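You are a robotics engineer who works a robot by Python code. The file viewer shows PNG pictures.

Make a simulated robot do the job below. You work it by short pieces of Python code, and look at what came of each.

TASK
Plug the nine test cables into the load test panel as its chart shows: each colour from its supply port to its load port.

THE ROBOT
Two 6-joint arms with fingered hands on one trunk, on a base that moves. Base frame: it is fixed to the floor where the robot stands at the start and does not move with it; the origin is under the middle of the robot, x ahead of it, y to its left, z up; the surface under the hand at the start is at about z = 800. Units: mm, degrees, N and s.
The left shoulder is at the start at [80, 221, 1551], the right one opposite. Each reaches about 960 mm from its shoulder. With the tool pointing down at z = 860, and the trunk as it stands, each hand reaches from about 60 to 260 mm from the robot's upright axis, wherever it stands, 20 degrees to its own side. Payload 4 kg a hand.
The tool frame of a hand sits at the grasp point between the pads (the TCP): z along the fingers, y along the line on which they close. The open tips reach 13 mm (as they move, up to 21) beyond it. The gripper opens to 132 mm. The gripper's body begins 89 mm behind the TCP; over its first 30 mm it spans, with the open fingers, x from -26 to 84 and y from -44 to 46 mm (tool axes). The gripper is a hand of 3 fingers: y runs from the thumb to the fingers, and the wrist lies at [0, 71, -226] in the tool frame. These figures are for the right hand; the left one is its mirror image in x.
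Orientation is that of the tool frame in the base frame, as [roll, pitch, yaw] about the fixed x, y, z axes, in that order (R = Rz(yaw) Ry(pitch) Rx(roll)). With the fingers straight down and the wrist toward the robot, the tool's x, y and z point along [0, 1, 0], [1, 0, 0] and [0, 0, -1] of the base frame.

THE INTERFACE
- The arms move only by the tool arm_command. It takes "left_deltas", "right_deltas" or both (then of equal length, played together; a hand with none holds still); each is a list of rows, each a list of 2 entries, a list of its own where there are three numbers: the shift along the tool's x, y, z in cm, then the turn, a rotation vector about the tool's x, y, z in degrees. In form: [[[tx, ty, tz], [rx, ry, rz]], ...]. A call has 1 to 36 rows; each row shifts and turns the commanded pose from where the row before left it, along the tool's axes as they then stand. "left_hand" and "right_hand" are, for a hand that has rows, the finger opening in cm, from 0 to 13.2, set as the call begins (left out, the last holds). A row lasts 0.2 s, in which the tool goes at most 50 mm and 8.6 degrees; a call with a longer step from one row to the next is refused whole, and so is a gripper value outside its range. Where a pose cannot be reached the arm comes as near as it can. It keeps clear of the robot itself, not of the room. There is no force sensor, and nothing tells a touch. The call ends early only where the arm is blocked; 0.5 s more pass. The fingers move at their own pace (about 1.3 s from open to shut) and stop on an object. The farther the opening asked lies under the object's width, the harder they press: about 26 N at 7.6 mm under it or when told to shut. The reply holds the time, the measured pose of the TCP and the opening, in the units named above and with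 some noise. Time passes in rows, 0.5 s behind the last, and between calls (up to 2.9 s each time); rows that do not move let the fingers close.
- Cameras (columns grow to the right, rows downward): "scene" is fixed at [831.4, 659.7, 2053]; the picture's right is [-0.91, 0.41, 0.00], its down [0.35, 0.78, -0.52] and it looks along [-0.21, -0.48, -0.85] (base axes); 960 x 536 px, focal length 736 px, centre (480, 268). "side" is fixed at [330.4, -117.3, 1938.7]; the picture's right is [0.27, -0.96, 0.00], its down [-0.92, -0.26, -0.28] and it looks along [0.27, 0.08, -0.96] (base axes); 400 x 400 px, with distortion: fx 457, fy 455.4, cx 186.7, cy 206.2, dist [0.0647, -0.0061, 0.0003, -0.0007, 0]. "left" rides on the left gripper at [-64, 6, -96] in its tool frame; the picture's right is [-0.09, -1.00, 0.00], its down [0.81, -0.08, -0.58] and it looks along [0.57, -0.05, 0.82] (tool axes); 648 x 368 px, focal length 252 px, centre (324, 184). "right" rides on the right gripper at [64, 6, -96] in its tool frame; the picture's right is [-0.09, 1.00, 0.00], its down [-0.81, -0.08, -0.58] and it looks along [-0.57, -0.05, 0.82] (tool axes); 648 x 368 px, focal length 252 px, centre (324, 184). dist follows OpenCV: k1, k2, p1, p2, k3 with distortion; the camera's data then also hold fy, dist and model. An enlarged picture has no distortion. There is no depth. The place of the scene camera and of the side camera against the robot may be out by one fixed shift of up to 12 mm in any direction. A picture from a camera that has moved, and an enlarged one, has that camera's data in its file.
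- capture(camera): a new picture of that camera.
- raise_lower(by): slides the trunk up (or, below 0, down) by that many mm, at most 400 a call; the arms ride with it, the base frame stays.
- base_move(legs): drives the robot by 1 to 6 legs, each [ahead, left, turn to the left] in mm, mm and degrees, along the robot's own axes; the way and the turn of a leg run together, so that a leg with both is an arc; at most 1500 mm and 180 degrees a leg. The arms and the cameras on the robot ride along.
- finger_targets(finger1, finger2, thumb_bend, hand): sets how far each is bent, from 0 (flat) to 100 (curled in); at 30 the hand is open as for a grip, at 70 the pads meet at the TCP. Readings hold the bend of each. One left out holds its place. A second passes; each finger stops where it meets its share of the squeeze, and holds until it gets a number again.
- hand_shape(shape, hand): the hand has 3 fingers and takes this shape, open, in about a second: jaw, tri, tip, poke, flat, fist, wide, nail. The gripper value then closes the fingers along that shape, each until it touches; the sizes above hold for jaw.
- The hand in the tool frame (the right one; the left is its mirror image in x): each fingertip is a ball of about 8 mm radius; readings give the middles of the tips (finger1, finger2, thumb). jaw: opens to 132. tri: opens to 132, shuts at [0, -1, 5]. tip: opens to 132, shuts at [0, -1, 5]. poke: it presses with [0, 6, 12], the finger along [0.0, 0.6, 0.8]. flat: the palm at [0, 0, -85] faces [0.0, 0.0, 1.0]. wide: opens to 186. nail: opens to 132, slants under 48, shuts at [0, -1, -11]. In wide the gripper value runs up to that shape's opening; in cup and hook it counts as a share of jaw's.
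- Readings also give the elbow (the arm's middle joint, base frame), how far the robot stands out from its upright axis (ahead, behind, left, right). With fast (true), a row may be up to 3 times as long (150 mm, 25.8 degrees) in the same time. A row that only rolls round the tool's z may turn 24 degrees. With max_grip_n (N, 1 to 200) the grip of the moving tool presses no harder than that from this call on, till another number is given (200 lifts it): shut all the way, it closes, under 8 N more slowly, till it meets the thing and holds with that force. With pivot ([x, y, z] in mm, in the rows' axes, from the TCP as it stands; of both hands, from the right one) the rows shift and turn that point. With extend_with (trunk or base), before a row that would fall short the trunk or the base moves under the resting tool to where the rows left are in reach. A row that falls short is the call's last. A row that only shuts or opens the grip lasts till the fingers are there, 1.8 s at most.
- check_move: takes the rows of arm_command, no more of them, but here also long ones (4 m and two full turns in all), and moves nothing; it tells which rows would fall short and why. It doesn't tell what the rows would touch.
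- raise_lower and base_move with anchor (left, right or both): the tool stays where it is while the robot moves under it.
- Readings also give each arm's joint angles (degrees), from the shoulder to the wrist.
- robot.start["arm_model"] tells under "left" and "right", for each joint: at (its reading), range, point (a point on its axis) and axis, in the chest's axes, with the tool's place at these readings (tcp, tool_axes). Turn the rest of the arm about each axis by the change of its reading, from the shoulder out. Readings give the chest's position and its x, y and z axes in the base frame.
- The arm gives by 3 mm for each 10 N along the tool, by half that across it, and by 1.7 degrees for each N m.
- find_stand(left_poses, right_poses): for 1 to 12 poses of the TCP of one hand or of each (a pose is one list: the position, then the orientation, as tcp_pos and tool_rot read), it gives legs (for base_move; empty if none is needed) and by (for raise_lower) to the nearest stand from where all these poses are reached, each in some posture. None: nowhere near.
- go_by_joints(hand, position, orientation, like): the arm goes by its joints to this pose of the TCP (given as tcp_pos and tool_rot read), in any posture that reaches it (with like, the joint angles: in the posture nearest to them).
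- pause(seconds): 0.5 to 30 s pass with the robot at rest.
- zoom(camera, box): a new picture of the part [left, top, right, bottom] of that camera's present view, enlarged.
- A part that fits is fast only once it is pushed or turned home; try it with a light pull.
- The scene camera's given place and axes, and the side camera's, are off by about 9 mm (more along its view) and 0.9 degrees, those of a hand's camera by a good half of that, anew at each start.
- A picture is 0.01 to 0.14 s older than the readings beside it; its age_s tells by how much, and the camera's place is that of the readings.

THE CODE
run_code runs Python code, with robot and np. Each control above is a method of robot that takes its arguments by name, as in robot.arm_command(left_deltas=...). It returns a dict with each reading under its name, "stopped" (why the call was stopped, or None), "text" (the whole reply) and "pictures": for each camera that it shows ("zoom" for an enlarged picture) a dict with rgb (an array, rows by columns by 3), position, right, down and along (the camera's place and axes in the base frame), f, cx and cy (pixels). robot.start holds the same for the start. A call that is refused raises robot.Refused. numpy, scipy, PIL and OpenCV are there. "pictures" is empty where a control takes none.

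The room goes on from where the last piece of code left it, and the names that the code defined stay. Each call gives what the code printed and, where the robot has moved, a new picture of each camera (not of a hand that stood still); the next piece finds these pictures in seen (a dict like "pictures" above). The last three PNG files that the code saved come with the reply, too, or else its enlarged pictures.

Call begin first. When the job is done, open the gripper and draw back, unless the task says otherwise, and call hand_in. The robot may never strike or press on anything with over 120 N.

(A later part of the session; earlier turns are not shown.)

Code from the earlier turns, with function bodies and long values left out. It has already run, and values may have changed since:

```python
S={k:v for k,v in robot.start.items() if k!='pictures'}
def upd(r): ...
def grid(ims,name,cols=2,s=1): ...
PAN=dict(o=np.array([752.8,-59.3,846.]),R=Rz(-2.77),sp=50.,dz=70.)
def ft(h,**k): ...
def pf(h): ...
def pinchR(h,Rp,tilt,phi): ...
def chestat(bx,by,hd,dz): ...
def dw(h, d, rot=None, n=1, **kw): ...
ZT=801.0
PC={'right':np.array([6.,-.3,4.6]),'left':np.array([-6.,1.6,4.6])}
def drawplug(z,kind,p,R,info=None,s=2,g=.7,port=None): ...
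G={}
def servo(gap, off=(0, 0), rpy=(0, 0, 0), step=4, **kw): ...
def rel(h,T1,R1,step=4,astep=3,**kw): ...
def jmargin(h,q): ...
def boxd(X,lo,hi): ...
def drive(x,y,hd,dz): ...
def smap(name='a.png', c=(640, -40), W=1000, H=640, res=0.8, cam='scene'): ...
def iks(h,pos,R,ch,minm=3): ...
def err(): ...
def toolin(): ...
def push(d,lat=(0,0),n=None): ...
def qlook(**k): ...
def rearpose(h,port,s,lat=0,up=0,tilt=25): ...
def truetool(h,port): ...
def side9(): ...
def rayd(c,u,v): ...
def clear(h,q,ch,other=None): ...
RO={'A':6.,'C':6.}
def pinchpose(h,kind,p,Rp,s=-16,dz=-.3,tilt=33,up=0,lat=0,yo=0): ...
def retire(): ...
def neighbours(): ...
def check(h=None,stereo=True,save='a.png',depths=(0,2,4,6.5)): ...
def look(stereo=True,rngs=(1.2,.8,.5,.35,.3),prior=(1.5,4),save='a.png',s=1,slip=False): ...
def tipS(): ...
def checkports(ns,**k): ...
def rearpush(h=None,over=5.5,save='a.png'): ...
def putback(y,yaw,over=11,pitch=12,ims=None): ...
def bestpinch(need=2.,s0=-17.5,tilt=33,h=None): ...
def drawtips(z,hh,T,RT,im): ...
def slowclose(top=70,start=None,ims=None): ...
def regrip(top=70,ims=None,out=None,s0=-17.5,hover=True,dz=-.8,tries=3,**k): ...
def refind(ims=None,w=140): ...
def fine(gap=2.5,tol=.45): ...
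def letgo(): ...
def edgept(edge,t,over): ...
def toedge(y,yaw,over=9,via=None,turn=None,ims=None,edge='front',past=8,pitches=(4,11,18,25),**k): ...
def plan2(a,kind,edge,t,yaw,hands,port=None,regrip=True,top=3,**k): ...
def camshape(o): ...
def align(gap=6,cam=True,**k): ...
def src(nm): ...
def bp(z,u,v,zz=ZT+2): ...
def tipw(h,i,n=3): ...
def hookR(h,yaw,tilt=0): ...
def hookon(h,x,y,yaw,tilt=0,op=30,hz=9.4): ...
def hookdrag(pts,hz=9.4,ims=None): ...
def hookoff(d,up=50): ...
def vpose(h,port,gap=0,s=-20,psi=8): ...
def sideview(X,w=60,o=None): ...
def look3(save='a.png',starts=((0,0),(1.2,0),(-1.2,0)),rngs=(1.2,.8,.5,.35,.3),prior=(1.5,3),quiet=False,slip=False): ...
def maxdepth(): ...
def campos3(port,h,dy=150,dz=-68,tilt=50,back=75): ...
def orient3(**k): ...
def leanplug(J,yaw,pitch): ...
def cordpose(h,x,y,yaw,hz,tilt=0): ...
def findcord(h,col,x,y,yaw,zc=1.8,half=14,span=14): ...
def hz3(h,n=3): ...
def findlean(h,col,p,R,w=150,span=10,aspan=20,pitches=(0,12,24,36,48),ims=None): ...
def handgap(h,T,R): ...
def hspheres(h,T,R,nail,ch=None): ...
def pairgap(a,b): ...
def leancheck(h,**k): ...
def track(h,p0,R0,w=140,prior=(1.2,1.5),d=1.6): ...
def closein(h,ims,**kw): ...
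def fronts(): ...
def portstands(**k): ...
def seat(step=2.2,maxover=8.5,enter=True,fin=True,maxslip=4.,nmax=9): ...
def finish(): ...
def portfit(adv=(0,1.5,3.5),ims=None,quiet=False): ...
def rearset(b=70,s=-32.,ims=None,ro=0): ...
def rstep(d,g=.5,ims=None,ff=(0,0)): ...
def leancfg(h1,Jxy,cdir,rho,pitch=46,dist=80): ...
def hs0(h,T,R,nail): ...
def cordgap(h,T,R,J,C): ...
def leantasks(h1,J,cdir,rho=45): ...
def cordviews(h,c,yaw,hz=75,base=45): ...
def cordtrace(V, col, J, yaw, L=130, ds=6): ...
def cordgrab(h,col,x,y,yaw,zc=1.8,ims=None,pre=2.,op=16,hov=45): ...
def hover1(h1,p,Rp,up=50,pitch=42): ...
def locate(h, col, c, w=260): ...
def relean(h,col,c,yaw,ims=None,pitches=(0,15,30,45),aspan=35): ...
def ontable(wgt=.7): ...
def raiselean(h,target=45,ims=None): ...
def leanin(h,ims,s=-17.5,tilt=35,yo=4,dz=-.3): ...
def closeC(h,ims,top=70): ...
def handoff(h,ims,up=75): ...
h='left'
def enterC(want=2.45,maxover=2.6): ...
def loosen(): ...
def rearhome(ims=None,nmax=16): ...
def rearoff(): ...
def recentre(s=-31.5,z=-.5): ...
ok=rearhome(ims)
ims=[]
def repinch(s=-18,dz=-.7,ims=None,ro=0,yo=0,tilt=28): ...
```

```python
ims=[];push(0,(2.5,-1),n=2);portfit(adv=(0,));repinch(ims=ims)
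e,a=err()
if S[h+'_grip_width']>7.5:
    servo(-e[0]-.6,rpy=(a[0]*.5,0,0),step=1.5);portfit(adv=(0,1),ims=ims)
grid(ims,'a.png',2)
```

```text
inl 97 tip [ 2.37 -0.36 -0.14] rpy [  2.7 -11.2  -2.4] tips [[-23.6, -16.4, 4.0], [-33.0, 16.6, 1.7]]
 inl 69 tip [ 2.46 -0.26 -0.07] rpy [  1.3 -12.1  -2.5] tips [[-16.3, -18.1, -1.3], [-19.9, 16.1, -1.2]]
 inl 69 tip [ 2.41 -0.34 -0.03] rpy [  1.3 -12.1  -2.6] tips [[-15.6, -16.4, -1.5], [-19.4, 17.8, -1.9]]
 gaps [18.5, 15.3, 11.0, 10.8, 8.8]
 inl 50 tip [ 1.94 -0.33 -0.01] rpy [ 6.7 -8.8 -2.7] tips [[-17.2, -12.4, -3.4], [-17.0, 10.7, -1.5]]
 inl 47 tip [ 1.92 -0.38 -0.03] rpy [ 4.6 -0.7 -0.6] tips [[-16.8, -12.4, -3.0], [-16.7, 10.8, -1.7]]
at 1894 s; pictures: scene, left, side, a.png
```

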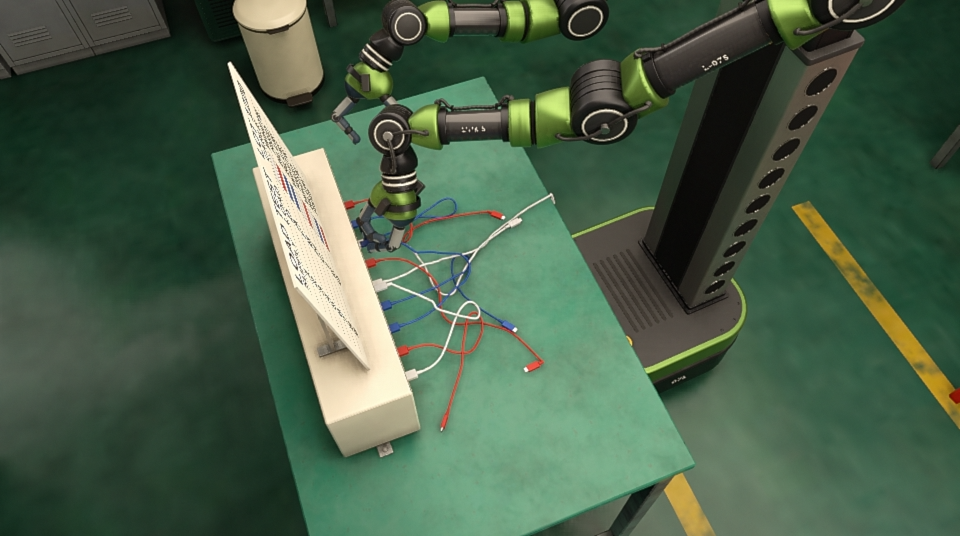

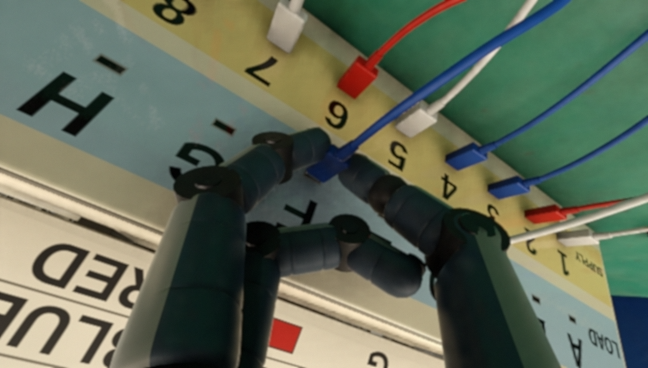

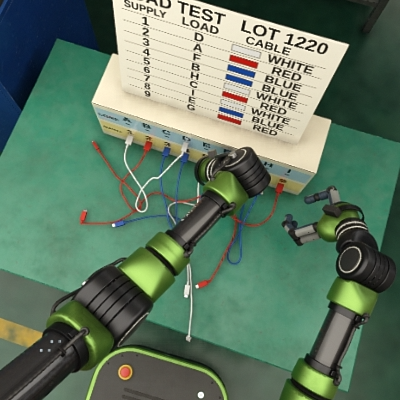

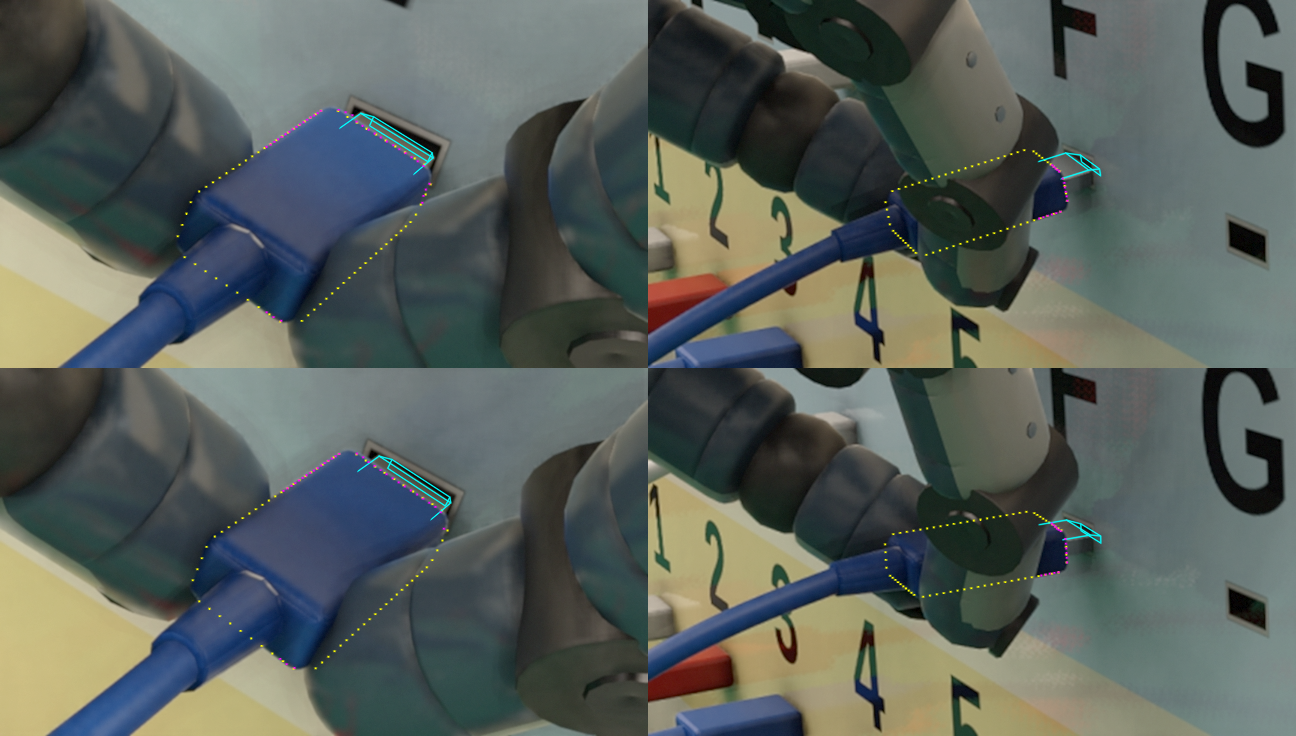

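```python
def pinchpush(n=8,want=9,slip=1.8):
    h=G['h'];s0=tipS()[:,0].mean()
    for k in range(n):
        e,a=err();lat=np.array([np.clip(a[2]*.15,-.7,.7),np.clip(-a[1]*.15,-.6,.6)])
        push(1.1,lat);G['cum']+=1.1;G['lat']=G['lat']+lat;m=qlook(rngs=(1.6,1.2,.8,.5,.35,.3),slip=True);e,a=err();G['over']=G['cum']-(toolin()-G['t0'])[0];t=tipS().mean(0)
        print(' cum %.1f over %.1f'%(G['cum'],G['over']),'tip',e,'rpy',np.round(a,1),'inl',m,'pinch',np.round(t,1),S[h+'_grip_width'])
        if t[0]-s0>slip or S[h+'_grip_width']<7.5 or e[0]>want or np.abs(a).max()>7 or G['over']>7: break
servo(-2.2,rpy=(0,0,0),step=1.5);portfit(adv=(0,1))
G['t0']=toolin();G['cum']=0;G['lat']=np.zeros(2);G['over']=0
pinchpush(n=7,want=3.3)
```

```text
inl 49 tip [ 1.83 -0.44 -0.01] rpy [1.8 1.3 0.4] tips [[-16.7, -12.3, -2.8], [-16.4, 10.8, -2.1]]
 cum 1.1 over 0.8 tip [ 1.93 -0.44 -0.05] rpy [1.1 0.9 0.2] inl 51 pinch [-16.3  -0.8  -2.4] 8.7
 cum 2.2 over 1.4 tip [ 1.92 -0.41 -0.07] rpy [ 1.  -1.  -0.5] inl 51 pinch [-16.3   0.5  -2.8] 8.7
 cum 3.3 over 0.8 tip [ 2.43 -0.74 -0.22] rpy [-3.4 -4.9 -4.6] inl 46 pinch [-15.2  -0.1  -1.8] 9.7
 cum 4.4 over 1.6 tip [ 2.5  -0.81 -0.16] rpy [-4.5 -1.4 -3.2] inl 43 pinch [-14.2  -0.9  -2.1] 9.1
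at 1898 s; pictures: scene, left, side, a.png
```

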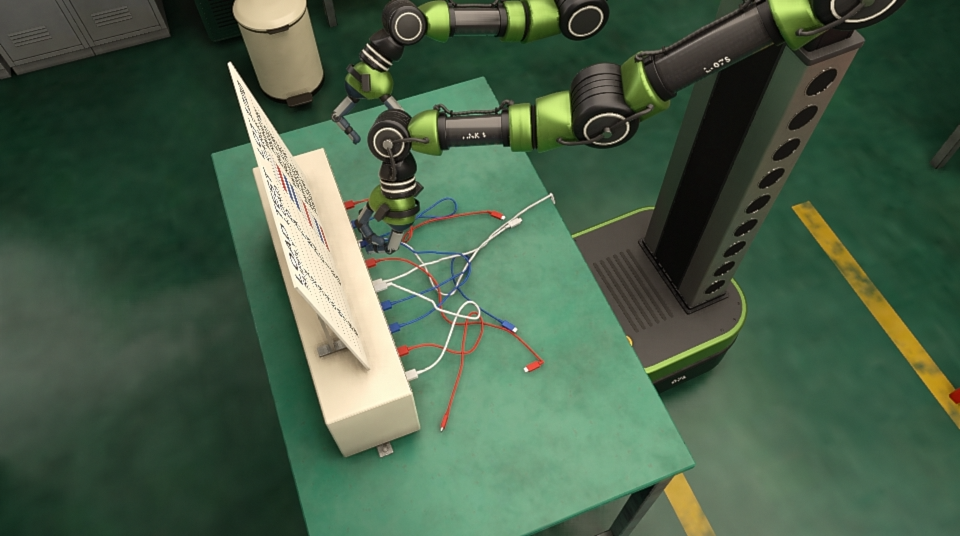

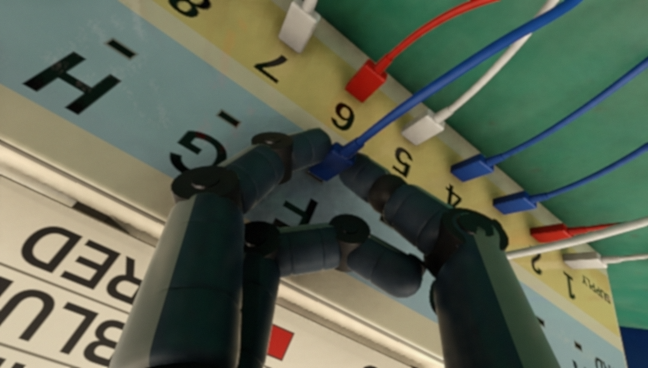

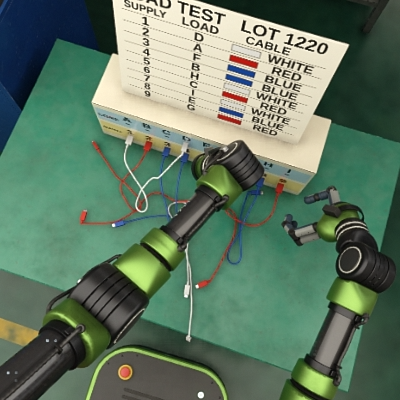

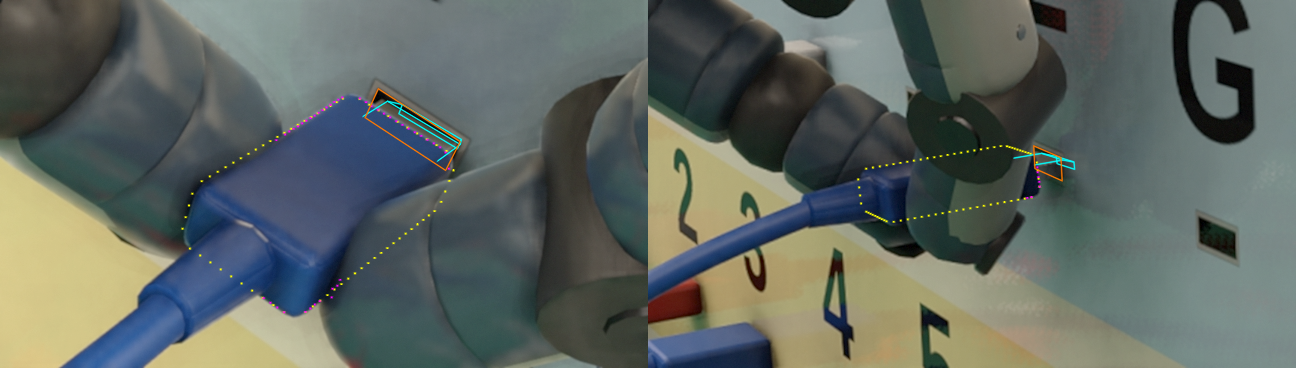

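```python
open('ins19.py','w').write('''
def loosen():
    h=G['h'];push(-max(0,G['over'])*.9-.8,-G['lat']*.5,n=2);ft(h,finger1=66,thumb_bend=67);ft(h,finger1=65,thumb_bend=65);portfit(adv=(0,))
    t=tipS().mean(0);push(-4,(-t[1],0),n=2);portfit(adv=(0,))
def rearset(b=70,s=-31.5,ims=None,z=-.4):
    h=G['h'];R=pinchR(h,PAN['R'],25,34);c=G['p']+G['R']@[s,0,z]
    rel(h,c-R@PC[h],R,step=3,astep=2.5);ft(h,finger1=68,thumb_bend=68);portfit(adv=(0,))
    for k in range(3):
        t=tipS().mean(0)
        if abs(t[1])<.8 and abs(t[2]-z)<.5 and abs(t[0]-s)<1.3: break
        push(s-t[0],(-t[1],z-t[2]),n=2);portfit(adv=(0,))
    for bb in range(69,b+1): ft(h,finger1=bb,thumb_bend=bb)
    portfit(adv=(0,),ims=ims);pf(h);G['t0']=toolin();G['cum']=0;G['lat']=np.zeros(2);G['over']=0
def rmove(d,lat,ims=None):
    lat=np.array(lat,float);push(d,lat,n=3);G['cum']+=d;G['lat']=G['lat']+lat;print('d %.1f lat'%d,np.round(lat,1),end='');e,a=portfit(ims=ims,quiet=True);G['over']=G['cum']-(toolin()-G['t0'])[0]
    print(' depth %.2f'%e[0],'rpy',np.round(a,1),'tips',np.round(tipS().mean(0),1),'inl',G['inf']['inl'],'over %.1f gap %.1f'%(G['over'],S[G['h']+'_grip_width']));return e,a
def rearhome(ims=None,nmax=18):
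    done=0;was=False
    for k in range(nmax):
        e,a=err();t=tipS().mean(0);loaded=was or (t[0]>-29.7 and G['over']>1.2)
        if loaded and not was: G['lat']=G['lat']*0
        was=loaded
        if not loaded: e,a=rmove(.6 if abs(a[2])>3.5 else 1.3,(np.clip(a[2]*.4,-2.5,2.5)*(abs(a[2])>1.2),np.clip(-.4-t[2],-.8,.8)*(abs(t[2]+.4)>.5)-np.radians(a[1])*-1.))
        else:
            g=.3 if G['over']<3 else .17;big=np.abs(a[1:]).max()>3.5
            e,a=rmove(.3 if big else .9,(np.clip(a[2]*g,-1.5,1.5)*(abs(a[2])>.7),np.clip(-a[1]*g,-1.3,1.3)*(abs(a[1])>.7)+(.05 if big else .2)))
        if e[0]>6.3:
            done+=1
            if done>=3 or (done==2 and G['over']>5): break
        t=tipS().mean(0)
        if np.abs(a[1:]).max()>10 or G['over']>8.5 or abs(t[2])>2.2 or G['inf']['inl']<35 or t[0]>-25.5: break
    if ims is not None: ims+=[drawplug(z,'C',G['p'],G['R'],G['inf'],s=1) for z in G['zs']]
    return done>=2
''');exec(open('ins19.py').read())
ims=[];loosen();e,a=err()
if e[0]>1.8 and np.abs(a[1:]).max()<12: rearset(ims=ims)
else: portfit(ims=ims)
grid(ims,'a.png',2)
```

```text
inl 51 tip [ 2.61 -0.38 -0.3 ] rpy [-1.6 -1.8 -2.2] tips [[-11.9, -17.6, 0.3], [-17.1, 16.3, -3.5]]
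 inl 68 tip [ 2.45 -0.41 -0.05] rpy [-2.3 -2.5 -2.6] tips [[-16.1, -16.5, -0.6], [-21.6, 17.5, -3.9]]
 inl 101 tip [ 2.43 -0.42 -0.01] rpy [-2.5 -2.7 -2.8] tips [[-29.5, -12.6, 1.1], [-33.4, 11.8, 0.8]]
 inl 103 tip [ 2.41 -0.46 -0.04] rpy [-2.3 -3.7 -3. ] tips [[-28.9, -12.9, -1.1], [-33.4, 12.1, -0.4]]
 inl 105 tip [ 2.36 -0.55  0.06] rpy [-2.1 -3.7 -3. ] tips [[-30.6, -10.9, -1.2], [-31.2, 10.0, 1.1]]
[70.0, 100.0, 70.0] [[-12.3, 8.3, 4.9], [12.1, -20.6, -43.9], [0.3, -8.5, 3.7]] 5.4 fingers
at 1907 s; pictures: scene, left, side, a.png
```

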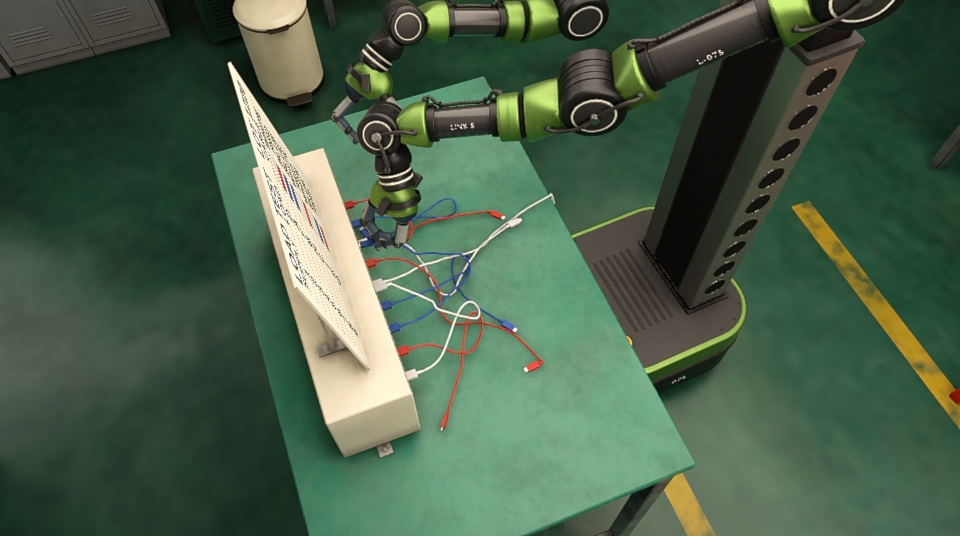

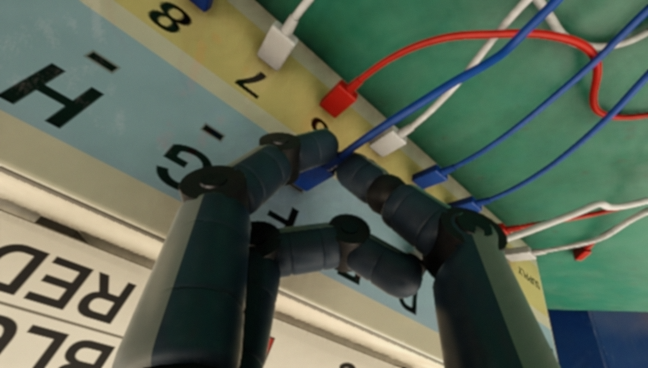

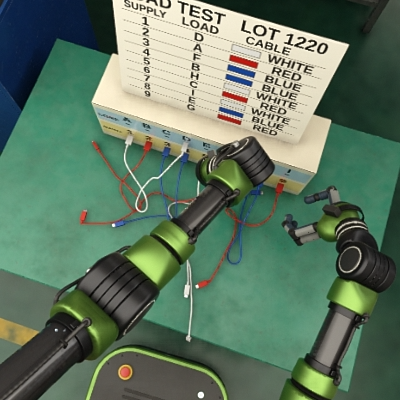

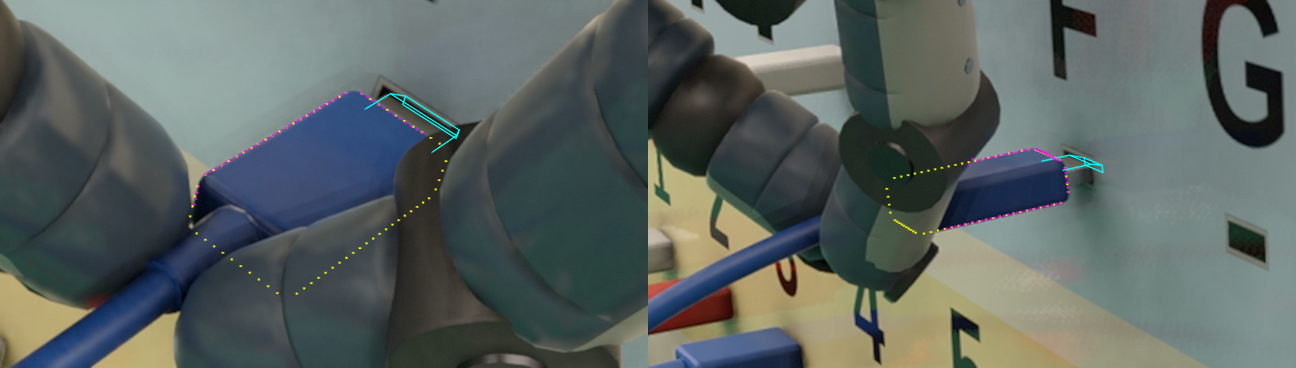

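```python
ims=[];ok=rearhome(ims);print(ok)
if ok: ims+=rearoff()
grid(ims,'a.png',2)
```

```text
d 1.3 lat [-1.2 -0.1] depth 2.38 rpy [-1.7 -4.2 -2. ] tips [-30.4  -0.8  -0.2] inl 101 over 0.7 gap 5.4
d 1.3 lat [-0.8 -0.1] depth 2.33 rpy [-1.8 -4.6 -0.5] tips [-29.7  -0.8  -0.2] inl 99 over 0.9 gap 5.1
d 1.3 lat [-0.  -0.1] depth 2.40 rpy [-2.1 -6.  -0.7] tips [-28.1  -1.2   0.1] inl 92 over 1.8 gap 8.4
d 0.3 lat [-0.   1.4] depth 2.48 rpy [-0.8 -4.7  1.1] tips [-29.6  -0.4   0.4] inl 97 over 3.1 gap 4.1
d 0.3 lat [0.2 0.8] depth 2.57 rpy [-0.5 -3.8  1.3] tips [-29.6  -0.2   0.4] inl 98 over 3.4 gap 4.1
d 0.3 lat [0.2 0.7] depth 2.55 rpy [-0.5 -1.9  0.9] tips [-29.5  -0.2   0.1] inl 99 over 3.7 gap 3.9
d 0.9 lat [0.2 0.5] depth 2.77 rpy [-0.6 -1.7  0.9] tips [-29.5   0.2  -0.5] inl 87 over 4.4 gap 3.9
d 0.9 lat [0.1 0.5] depth 2.98 rpy [-0.9 -1.8  0.3] tips [-29.4  -0.2   0.2] inl 99 over 4.9 gap 3.9
d 0.9 lat [0.  0.5] depth 3.85 rpy [-1.1 -1.   0.6] tips [-29.6  -0.4   0.2] inl 95 over 5.1 gap 3.9
d 0.9 lat [0.  0.4] depth 6.26 rpy [-0.7  0.1  1.3] tips [-29.7  -0.1   0.1] inl 94 over 3.7 gap 4.3
d 0.9 lat [0.2 0.2] depth 6.31 rpy [-0.3  0.2  1.5] tips [-28.7  -0.3  -0.2] inl 62 over 4.1 gap 4.3
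d 0.9 lat [0.3 0.2] depth 6.31 rpy [-0.5  1.   1. ] tips [-28.7   0.2   0.4] inl 70 over 4.8 gap 4.0
d 0.9 lat [0.2 0. ] depth 6.68 rpy [-0.8  1.2 -1. ] tips [-30.7   0.8   0.8] inl 78 over 3.2 gap 6.1
True
 port F free fit 123 108 0.026 tip rel. port (in,left,up) [ 6.83 -0.43  0.21] rpy [-0.47 -1.1   0.01]
at 1924 s; pictures: scene, left, side, a.png
```

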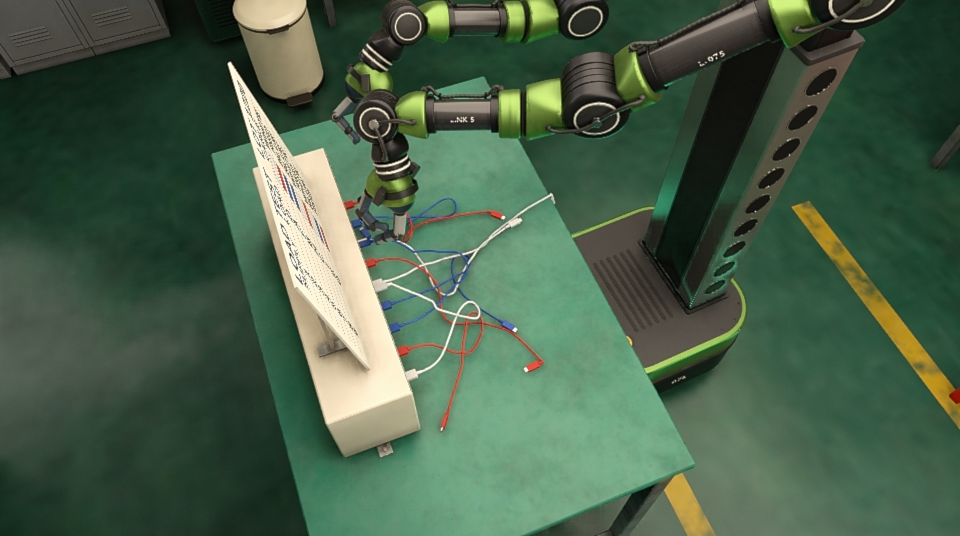

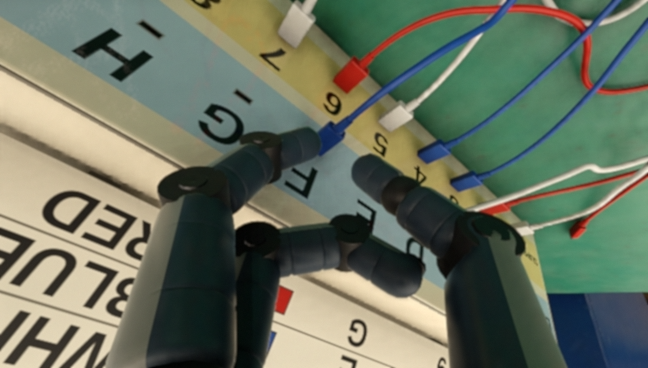

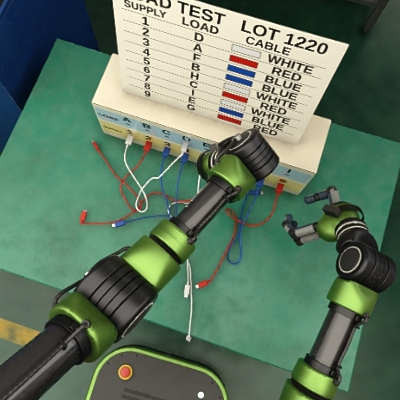

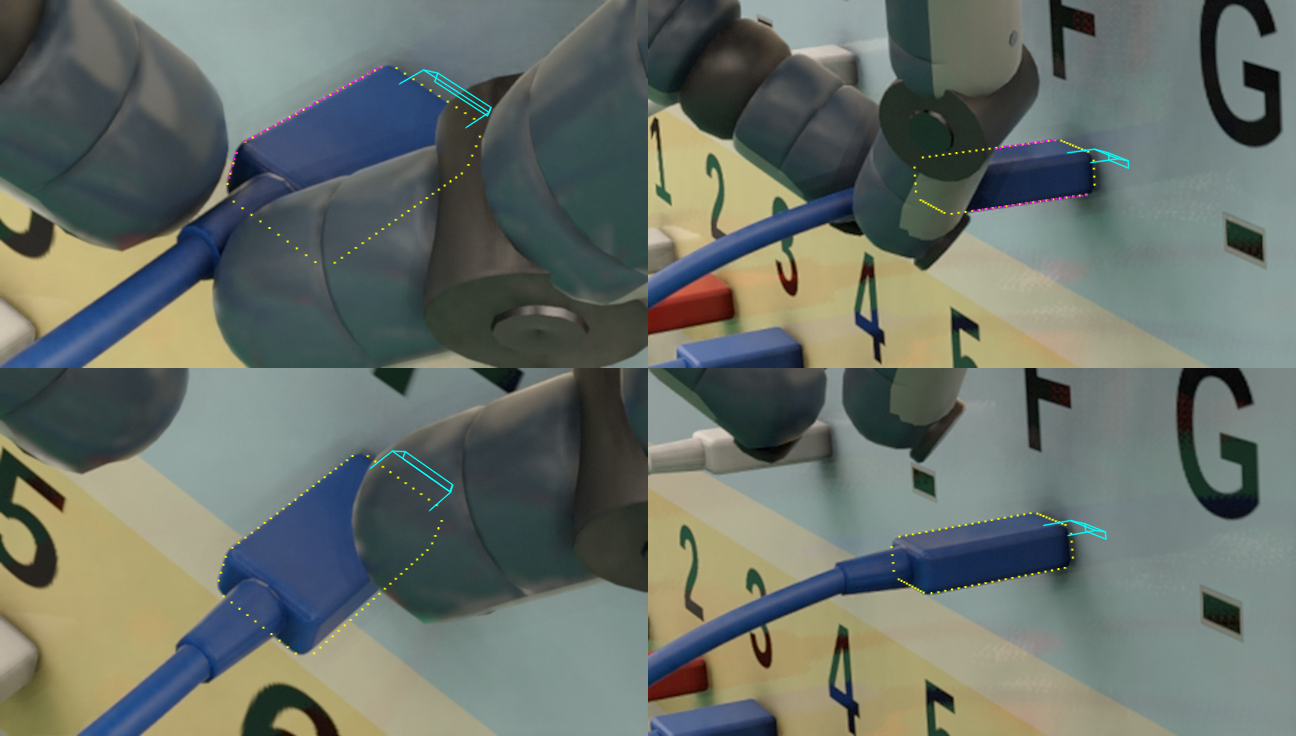

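```python
portfit(adv=(0,));rearset()
for k in range(8):
    e,a=rmove(1.3,(0,.25 if G['over']>1 else 0))
    if G['over']>5.5 or abs(tipS()[:,2].mean())>2 or tipS()[:,0].mean()>-26: break
ims=rearoff();grid(ims,'a.png',2)
```

```text
inl 108 tip [ 6.87 -0.44  0.21] rpy [-0.4 -1.1 -0.1] tips [[-28.3, -17.0, 27.8], [-36.7, 16.6, 26.2]]
 inl 72 tip [ 6.63 -0.24  0.11] rpy [-0.4 -0.7  0.6] tips [[-29.1, -12.9, -0.8], [-32.6, 12.2, 0.5]]
 inl 82 tip [ 6.75 -0.29  0.16] rpy [-0.2 -0.5  1.3] tips [[-31.5, -10.8, 0.0], [-31.4, 10.1, 0.3]]
[70.0, 100.0, 69.0] [[-12.1, 8.3, 4.4], [11.8, -20.4, -43.8], [-0.6, -9.2, 4.0]] 5.9 fingers
d 1.3 lat [0. 0.] depth 6.80 rpy [-0.3 -1.   1.3] tips [-30.5  -0.3   0.6] inl 69 over 0.6 gap 5.6
d 1.3 lat [0. 0.] depth 7.35 rpy [-0.5 -1.1  0.4] tips [-30.2  -0.2  -2.3] inl 70 over 0.7 gap 6.4
 port F free fit 124 107 0.025 tip rel. port (in,left,up) [ 6.87 -0.41  0.15] rpy [-0.26  0.08  0.28]
at 1936 s; pictures: scene, side, a.png
```

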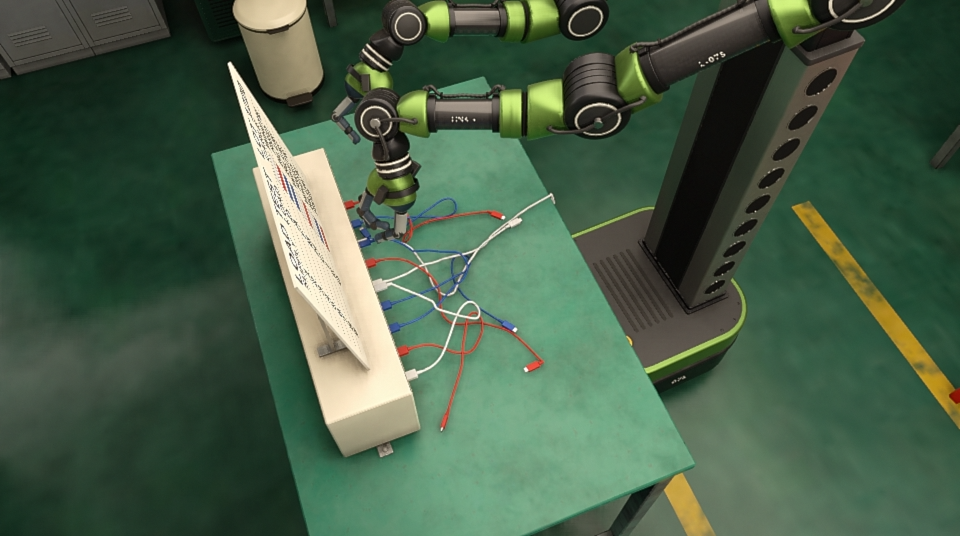

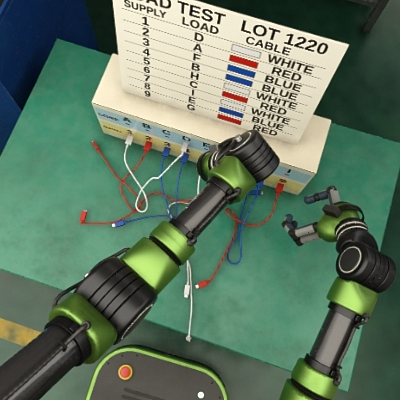

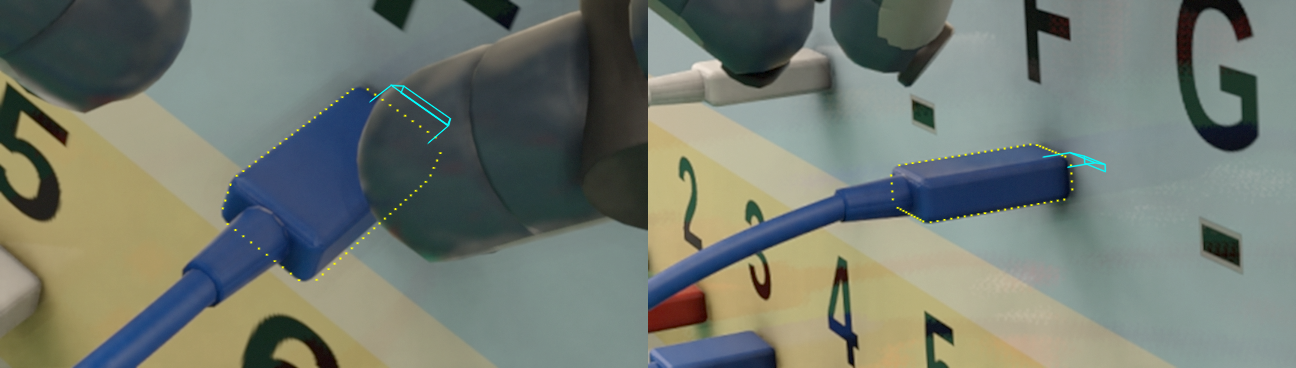

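```python
dw(h,[-40,0,30],n=3);retire()
r=smap(c=(580,0),W=720,H=480,res=.55)
```

```text
at 1946 s; pictures: scene, right, left, side, a.png
```

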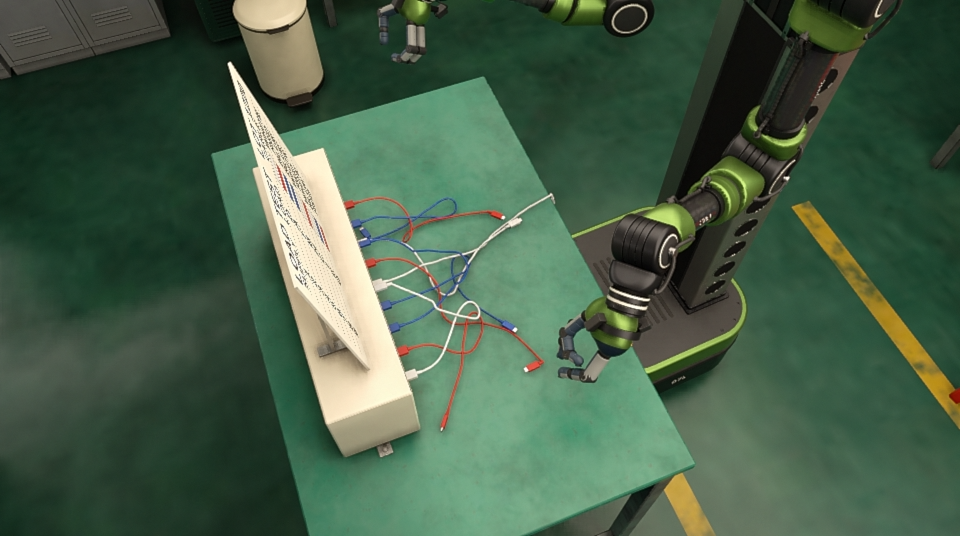

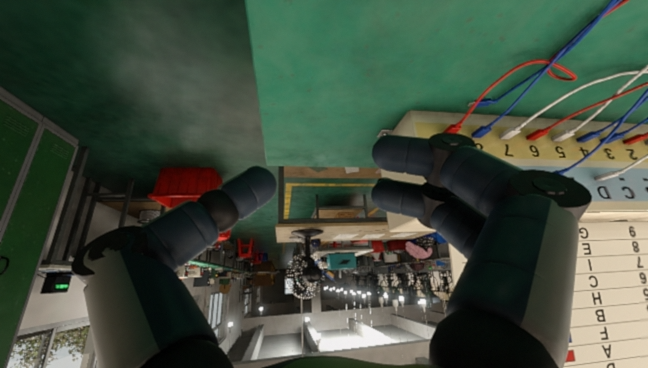

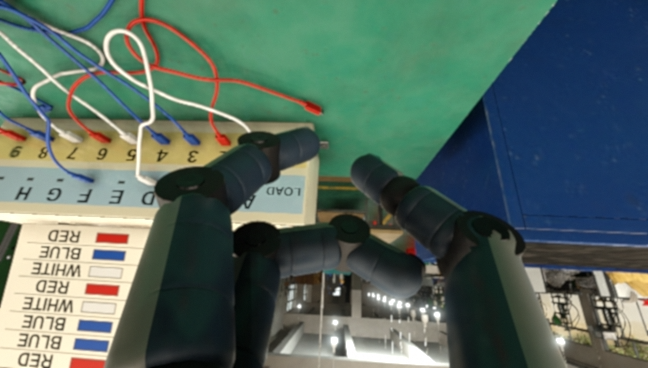

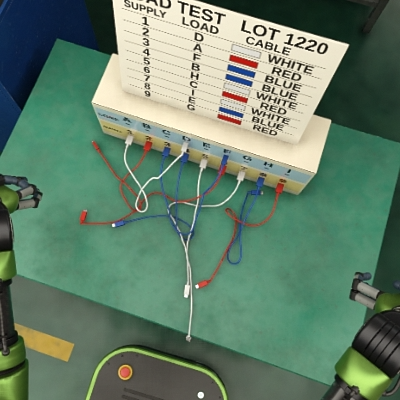

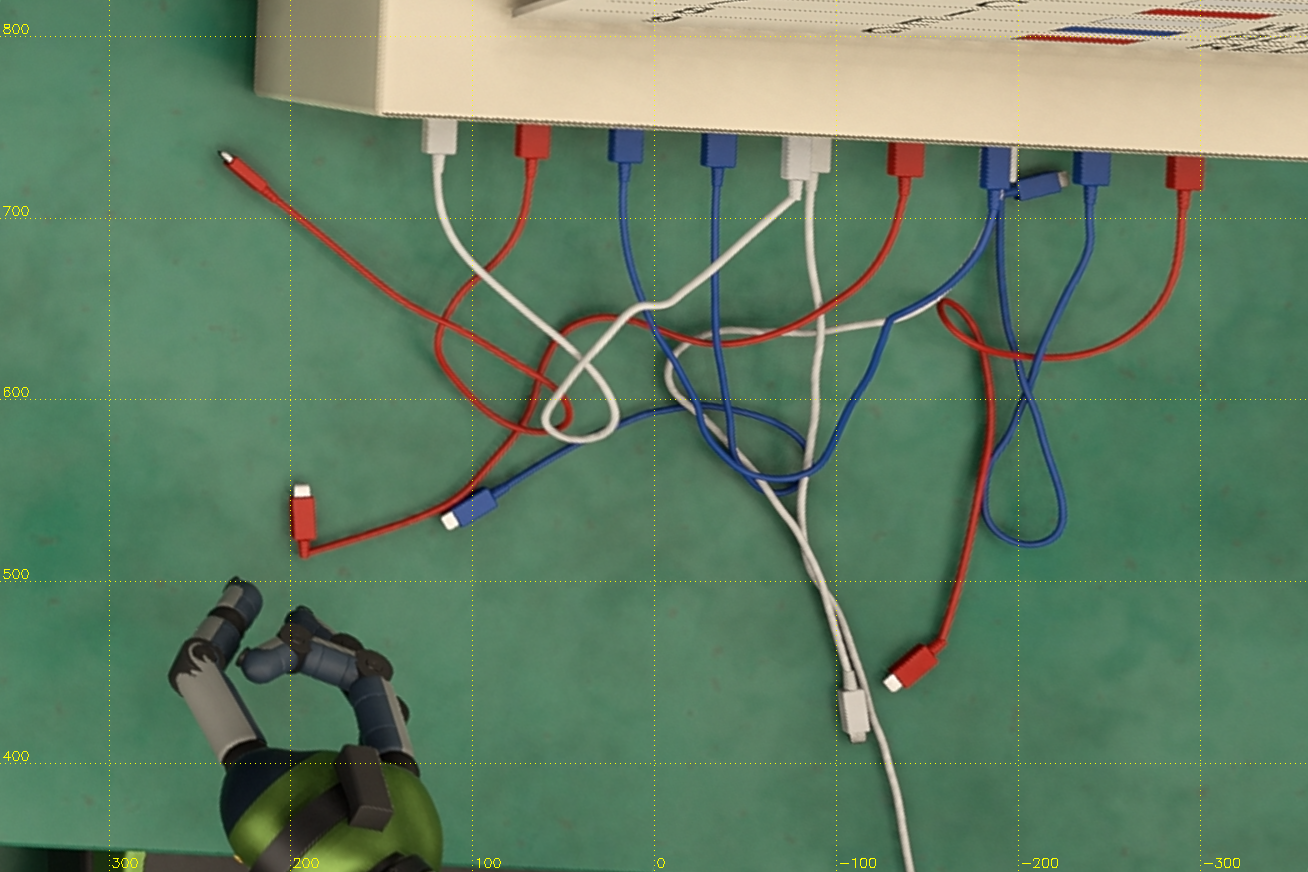

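```python
r=smap(c=(575,-25),W=260,H=200,res=.2)
```

```text
at 1946 s; pictures: a.png
```

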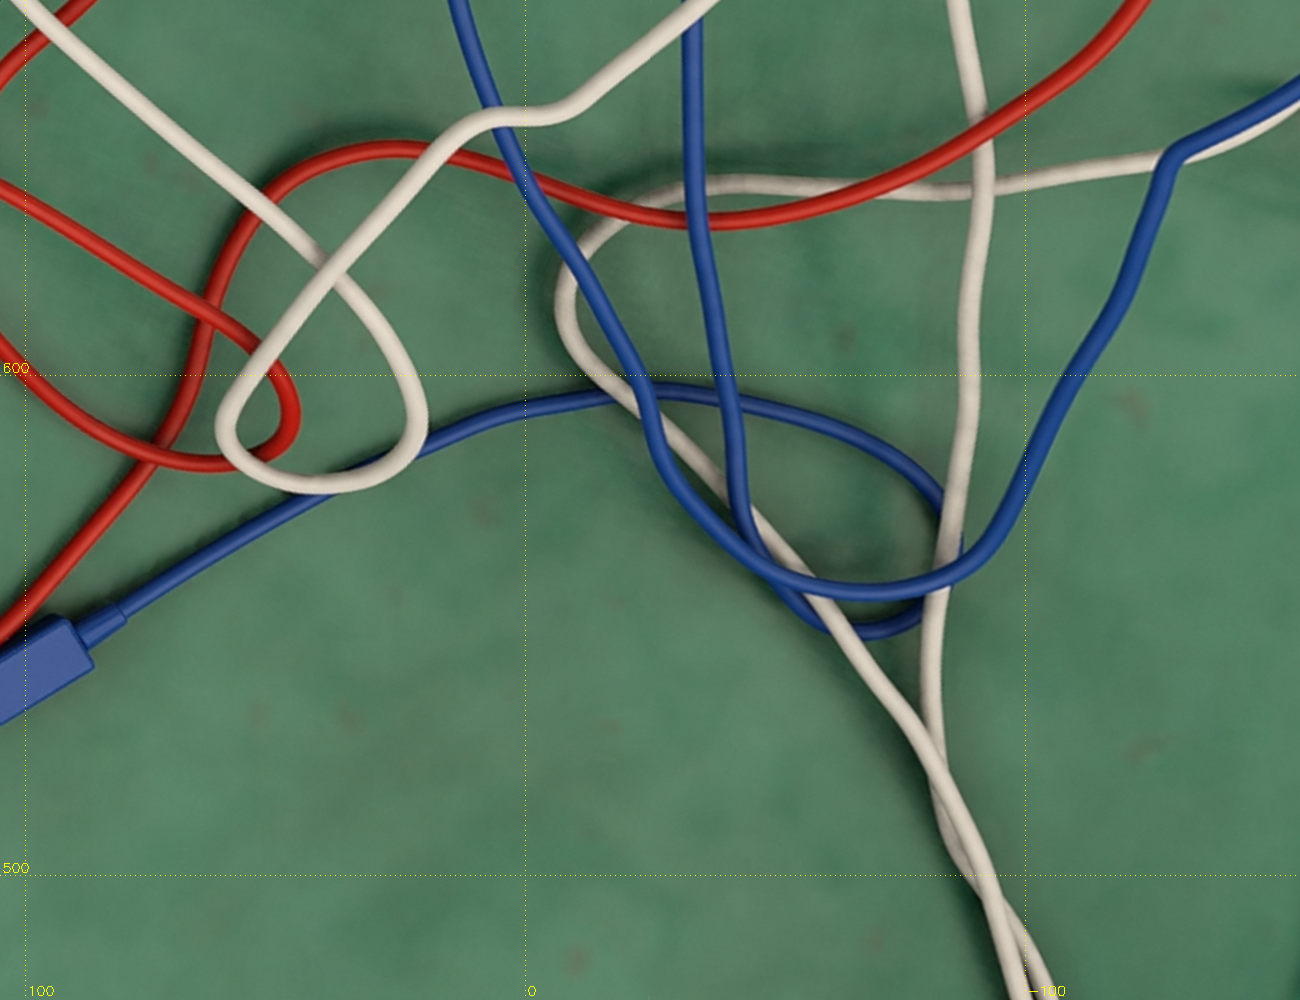

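```python
th=np.array([0,-24.4,-11.7])
for st in[(0,400,0,-180),(0,450,0,-190),(0,400,0,-140)]:
  for yw in(45,55,65):
    R=hookR('right',yw);out=[]
    for x,y,z in((714,200,ZT+9.4),(714,200,ZT+32),(590,212,ZT+9.4)):
        T=np.array([x,y,z])-R@th;s=iks('right',T,R,chestat(*st),0)
        if not s: out.append(None);continue
        X,r=hs0('right',T,R,True);X[10:13]+=R@[0,-12,0]*np.array([[1.5],[1],[.3]]);Xp=(X-PAN['o'])@PAN['R']
        out.append((round(jmargin('right',s[0])),round((boxd(Xp,[0,-256,-45],[140,286,126])-r).min()),round((boxd(Xp,[-36,192,-4],[0,208,4])-r).min())))
    print(st,yw,out)
```

```text
(0, 400, 0, -180) 45 [(23, 11, 11), (28, 11, 15), (34, 135, 103)]
(0, 400, 0, -180) 55 [(26, 7, 16), (31, 7, 20), (35, 131, 101)]
(0, 400, 0, -180) 65 [(26, 4, 22), (24, 4, 25), (25, 128, 100)]
(0, 450, 0, -190) 45 [(27, 11, 11), (31, 11, 15), (34, 135, 103)]
(0, 450, 0, -190) 55 [(29, 7, 16), (30, 7, 20), (29, 131, 101)]
(0, 450, 0, -190) 65 [(20, 4, 22), (19, 4, 25), (18, 128, 100)]
(0, 400, 0, -140) 45 [(11, 11, 11), (18, 11, 15), (40, 135, 103)]
(0, 400, 0, -140) 55 [(15, 7, 16), (22, 7, 20), (38, 131, 101)]
(0, 400, 0, -140) 65 [(18, 4, 22), (24, 4, 25), (27, 128, 100)]
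at 1946 s; pictures: none, as the robot has not moved
```

```python
smap('a.png',(600,20),900,520,.65)
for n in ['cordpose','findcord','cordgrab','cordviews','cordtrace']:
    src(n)
```

```text
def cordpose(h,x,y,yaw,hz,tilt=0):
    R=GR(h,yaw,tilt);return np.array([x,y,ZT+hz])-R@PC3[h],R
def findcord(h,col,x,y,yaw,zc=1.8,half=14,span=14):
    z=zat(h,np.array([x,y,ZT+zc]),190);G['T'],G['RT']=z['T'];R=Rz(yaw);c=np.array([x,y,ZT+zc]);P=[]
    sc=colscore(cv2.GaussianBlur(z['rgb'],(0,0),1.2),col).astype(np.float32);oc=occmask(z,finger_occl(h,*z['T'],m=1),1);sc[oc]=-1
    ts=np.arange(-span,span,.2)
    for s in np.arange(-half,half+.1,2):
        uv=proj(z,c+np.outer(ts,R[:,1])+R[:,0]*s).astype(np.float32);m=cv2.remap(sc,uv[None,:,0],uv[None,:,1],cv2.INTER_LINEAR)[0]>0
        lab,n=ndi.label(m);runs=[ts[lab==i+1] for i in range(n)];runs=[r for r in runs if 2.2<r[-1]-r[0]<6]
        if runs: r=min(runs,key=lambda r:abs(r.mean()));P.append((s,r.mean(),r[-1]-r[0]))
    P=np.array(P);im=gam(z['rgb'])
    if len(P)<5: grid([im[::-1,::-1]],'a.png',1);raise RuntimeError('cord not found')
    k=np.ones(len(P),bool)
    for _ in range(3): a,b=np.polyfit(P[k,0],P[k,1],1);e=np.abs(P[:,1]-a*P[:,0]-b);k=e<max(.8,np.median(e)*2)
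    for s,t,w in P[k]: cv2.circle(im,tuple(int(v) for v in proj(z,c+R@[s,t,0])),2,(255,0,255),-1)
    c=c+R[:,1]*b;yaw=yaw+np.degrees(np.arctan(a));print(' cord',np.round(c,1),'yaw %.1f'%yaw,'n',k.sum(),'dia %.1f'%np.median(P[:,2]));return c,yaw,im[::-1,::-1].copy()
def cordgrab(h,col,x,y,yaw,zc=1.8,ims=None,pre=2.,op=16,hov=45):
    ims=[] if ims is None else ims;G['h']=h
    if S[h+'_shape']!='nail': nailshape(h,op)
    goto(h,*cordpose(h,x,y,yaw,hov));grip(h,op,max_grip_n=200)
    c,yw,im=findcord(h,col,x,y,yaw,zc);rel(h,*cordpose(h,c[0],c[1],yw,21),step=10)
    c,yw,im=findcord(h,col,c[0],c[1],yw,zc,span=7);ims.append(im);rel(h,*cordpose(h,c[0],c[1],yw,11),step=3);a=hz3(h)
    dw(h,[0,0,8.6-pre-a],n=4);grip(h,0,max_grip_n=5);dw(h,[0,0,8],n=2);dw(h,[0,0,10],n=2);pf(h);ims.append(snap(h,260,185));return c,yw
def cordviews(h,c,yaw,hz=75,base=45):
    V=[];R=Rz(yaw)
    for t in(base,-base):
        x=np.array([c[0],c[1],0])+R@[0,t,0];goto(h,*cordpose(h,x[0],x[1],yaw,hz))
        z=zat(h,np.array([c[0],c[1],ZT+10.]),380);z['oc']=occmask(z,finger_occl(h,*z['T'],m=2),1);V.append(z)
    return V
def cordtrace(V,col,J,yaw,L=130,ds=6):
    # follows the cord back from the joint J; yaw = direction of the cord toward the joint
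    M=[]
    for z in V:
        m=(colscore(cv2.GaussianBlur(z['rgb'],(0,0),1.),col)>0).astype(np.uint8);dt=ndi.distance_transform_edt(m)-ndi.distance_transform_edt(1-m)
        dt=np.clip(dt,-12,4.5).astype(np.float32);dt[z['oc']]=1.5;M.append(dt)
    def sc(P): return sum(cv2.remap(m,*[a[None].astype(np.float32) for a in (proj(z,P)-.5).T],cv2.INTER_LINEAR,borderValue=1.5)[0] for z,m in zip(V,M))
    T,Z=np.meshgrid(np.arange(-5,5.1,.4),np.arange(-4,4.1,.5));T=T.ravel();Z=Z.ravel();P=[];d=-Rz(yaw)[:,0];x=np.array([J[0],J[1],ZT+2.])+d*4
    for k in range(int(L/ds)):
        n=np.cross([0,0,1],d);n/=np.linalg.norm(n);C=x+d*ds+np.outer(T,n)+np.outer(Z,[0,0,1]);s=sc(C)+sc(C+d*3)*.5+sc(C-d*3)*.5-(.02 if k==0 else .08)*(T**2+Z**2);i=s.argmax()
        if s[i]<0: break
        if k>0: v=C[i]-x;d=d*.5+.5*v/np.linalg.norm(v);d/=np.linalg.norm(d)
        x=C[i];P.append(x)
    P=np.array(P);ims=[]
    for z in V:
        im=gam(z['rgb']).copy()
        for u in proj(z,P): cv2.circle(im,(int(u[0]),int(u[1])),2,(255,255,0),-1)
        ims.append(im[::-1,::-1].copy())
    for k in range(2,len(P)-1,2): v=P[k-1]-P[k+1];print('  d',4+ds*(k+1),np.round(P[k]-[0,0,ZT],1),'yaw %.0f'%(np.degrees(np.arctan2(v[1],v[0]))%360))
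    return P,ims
at 1946 s; pictures: a.png
```

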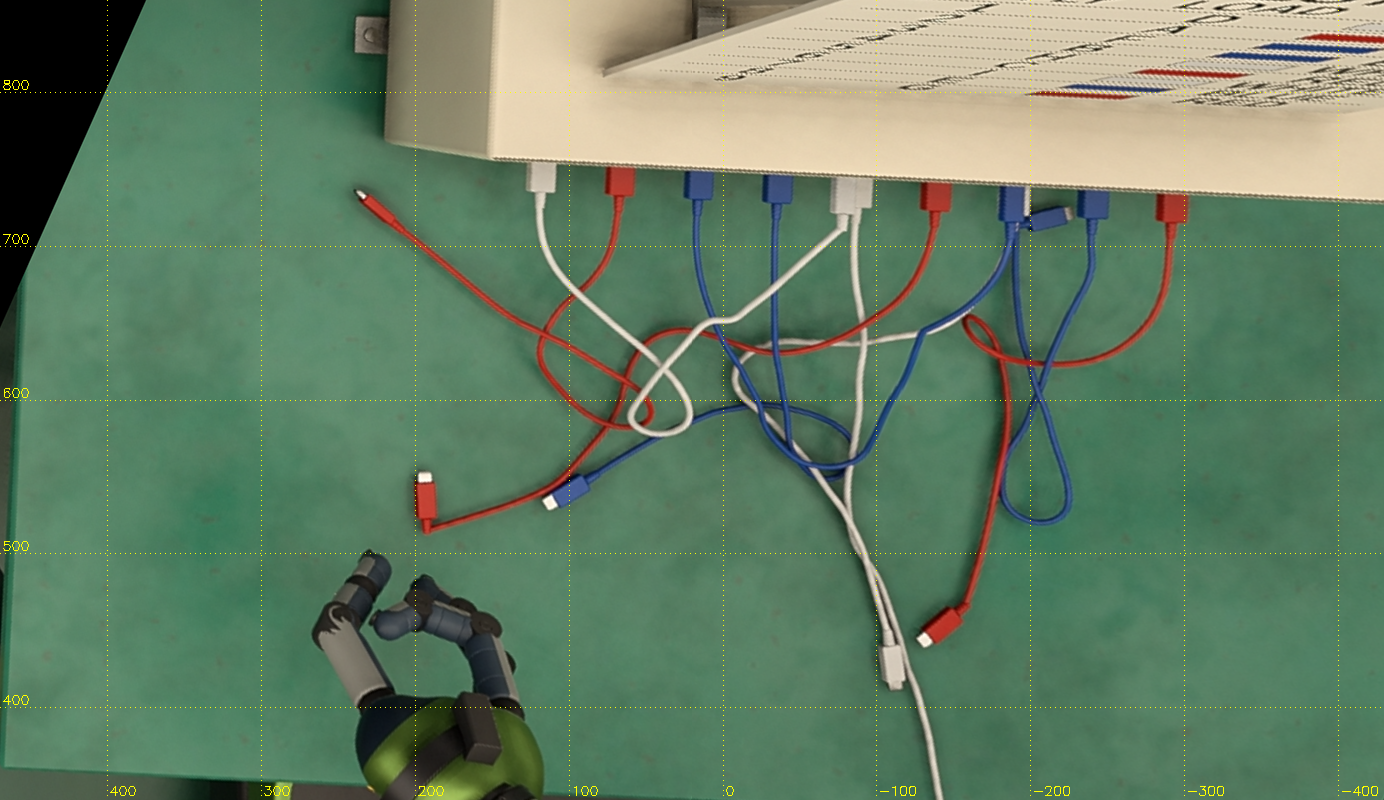

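```python
drive(0,430,0,-190)
ims=[]
ims.append(hookon('right',714,200,48))
grid(ims,'a.png',1)
```

```text
stand [  -2.3  437.     0.  -190.9]
 thumb [713.88 200.63 811.96]
at 1958 s; pictures: scene, right, left, side, a.png
```

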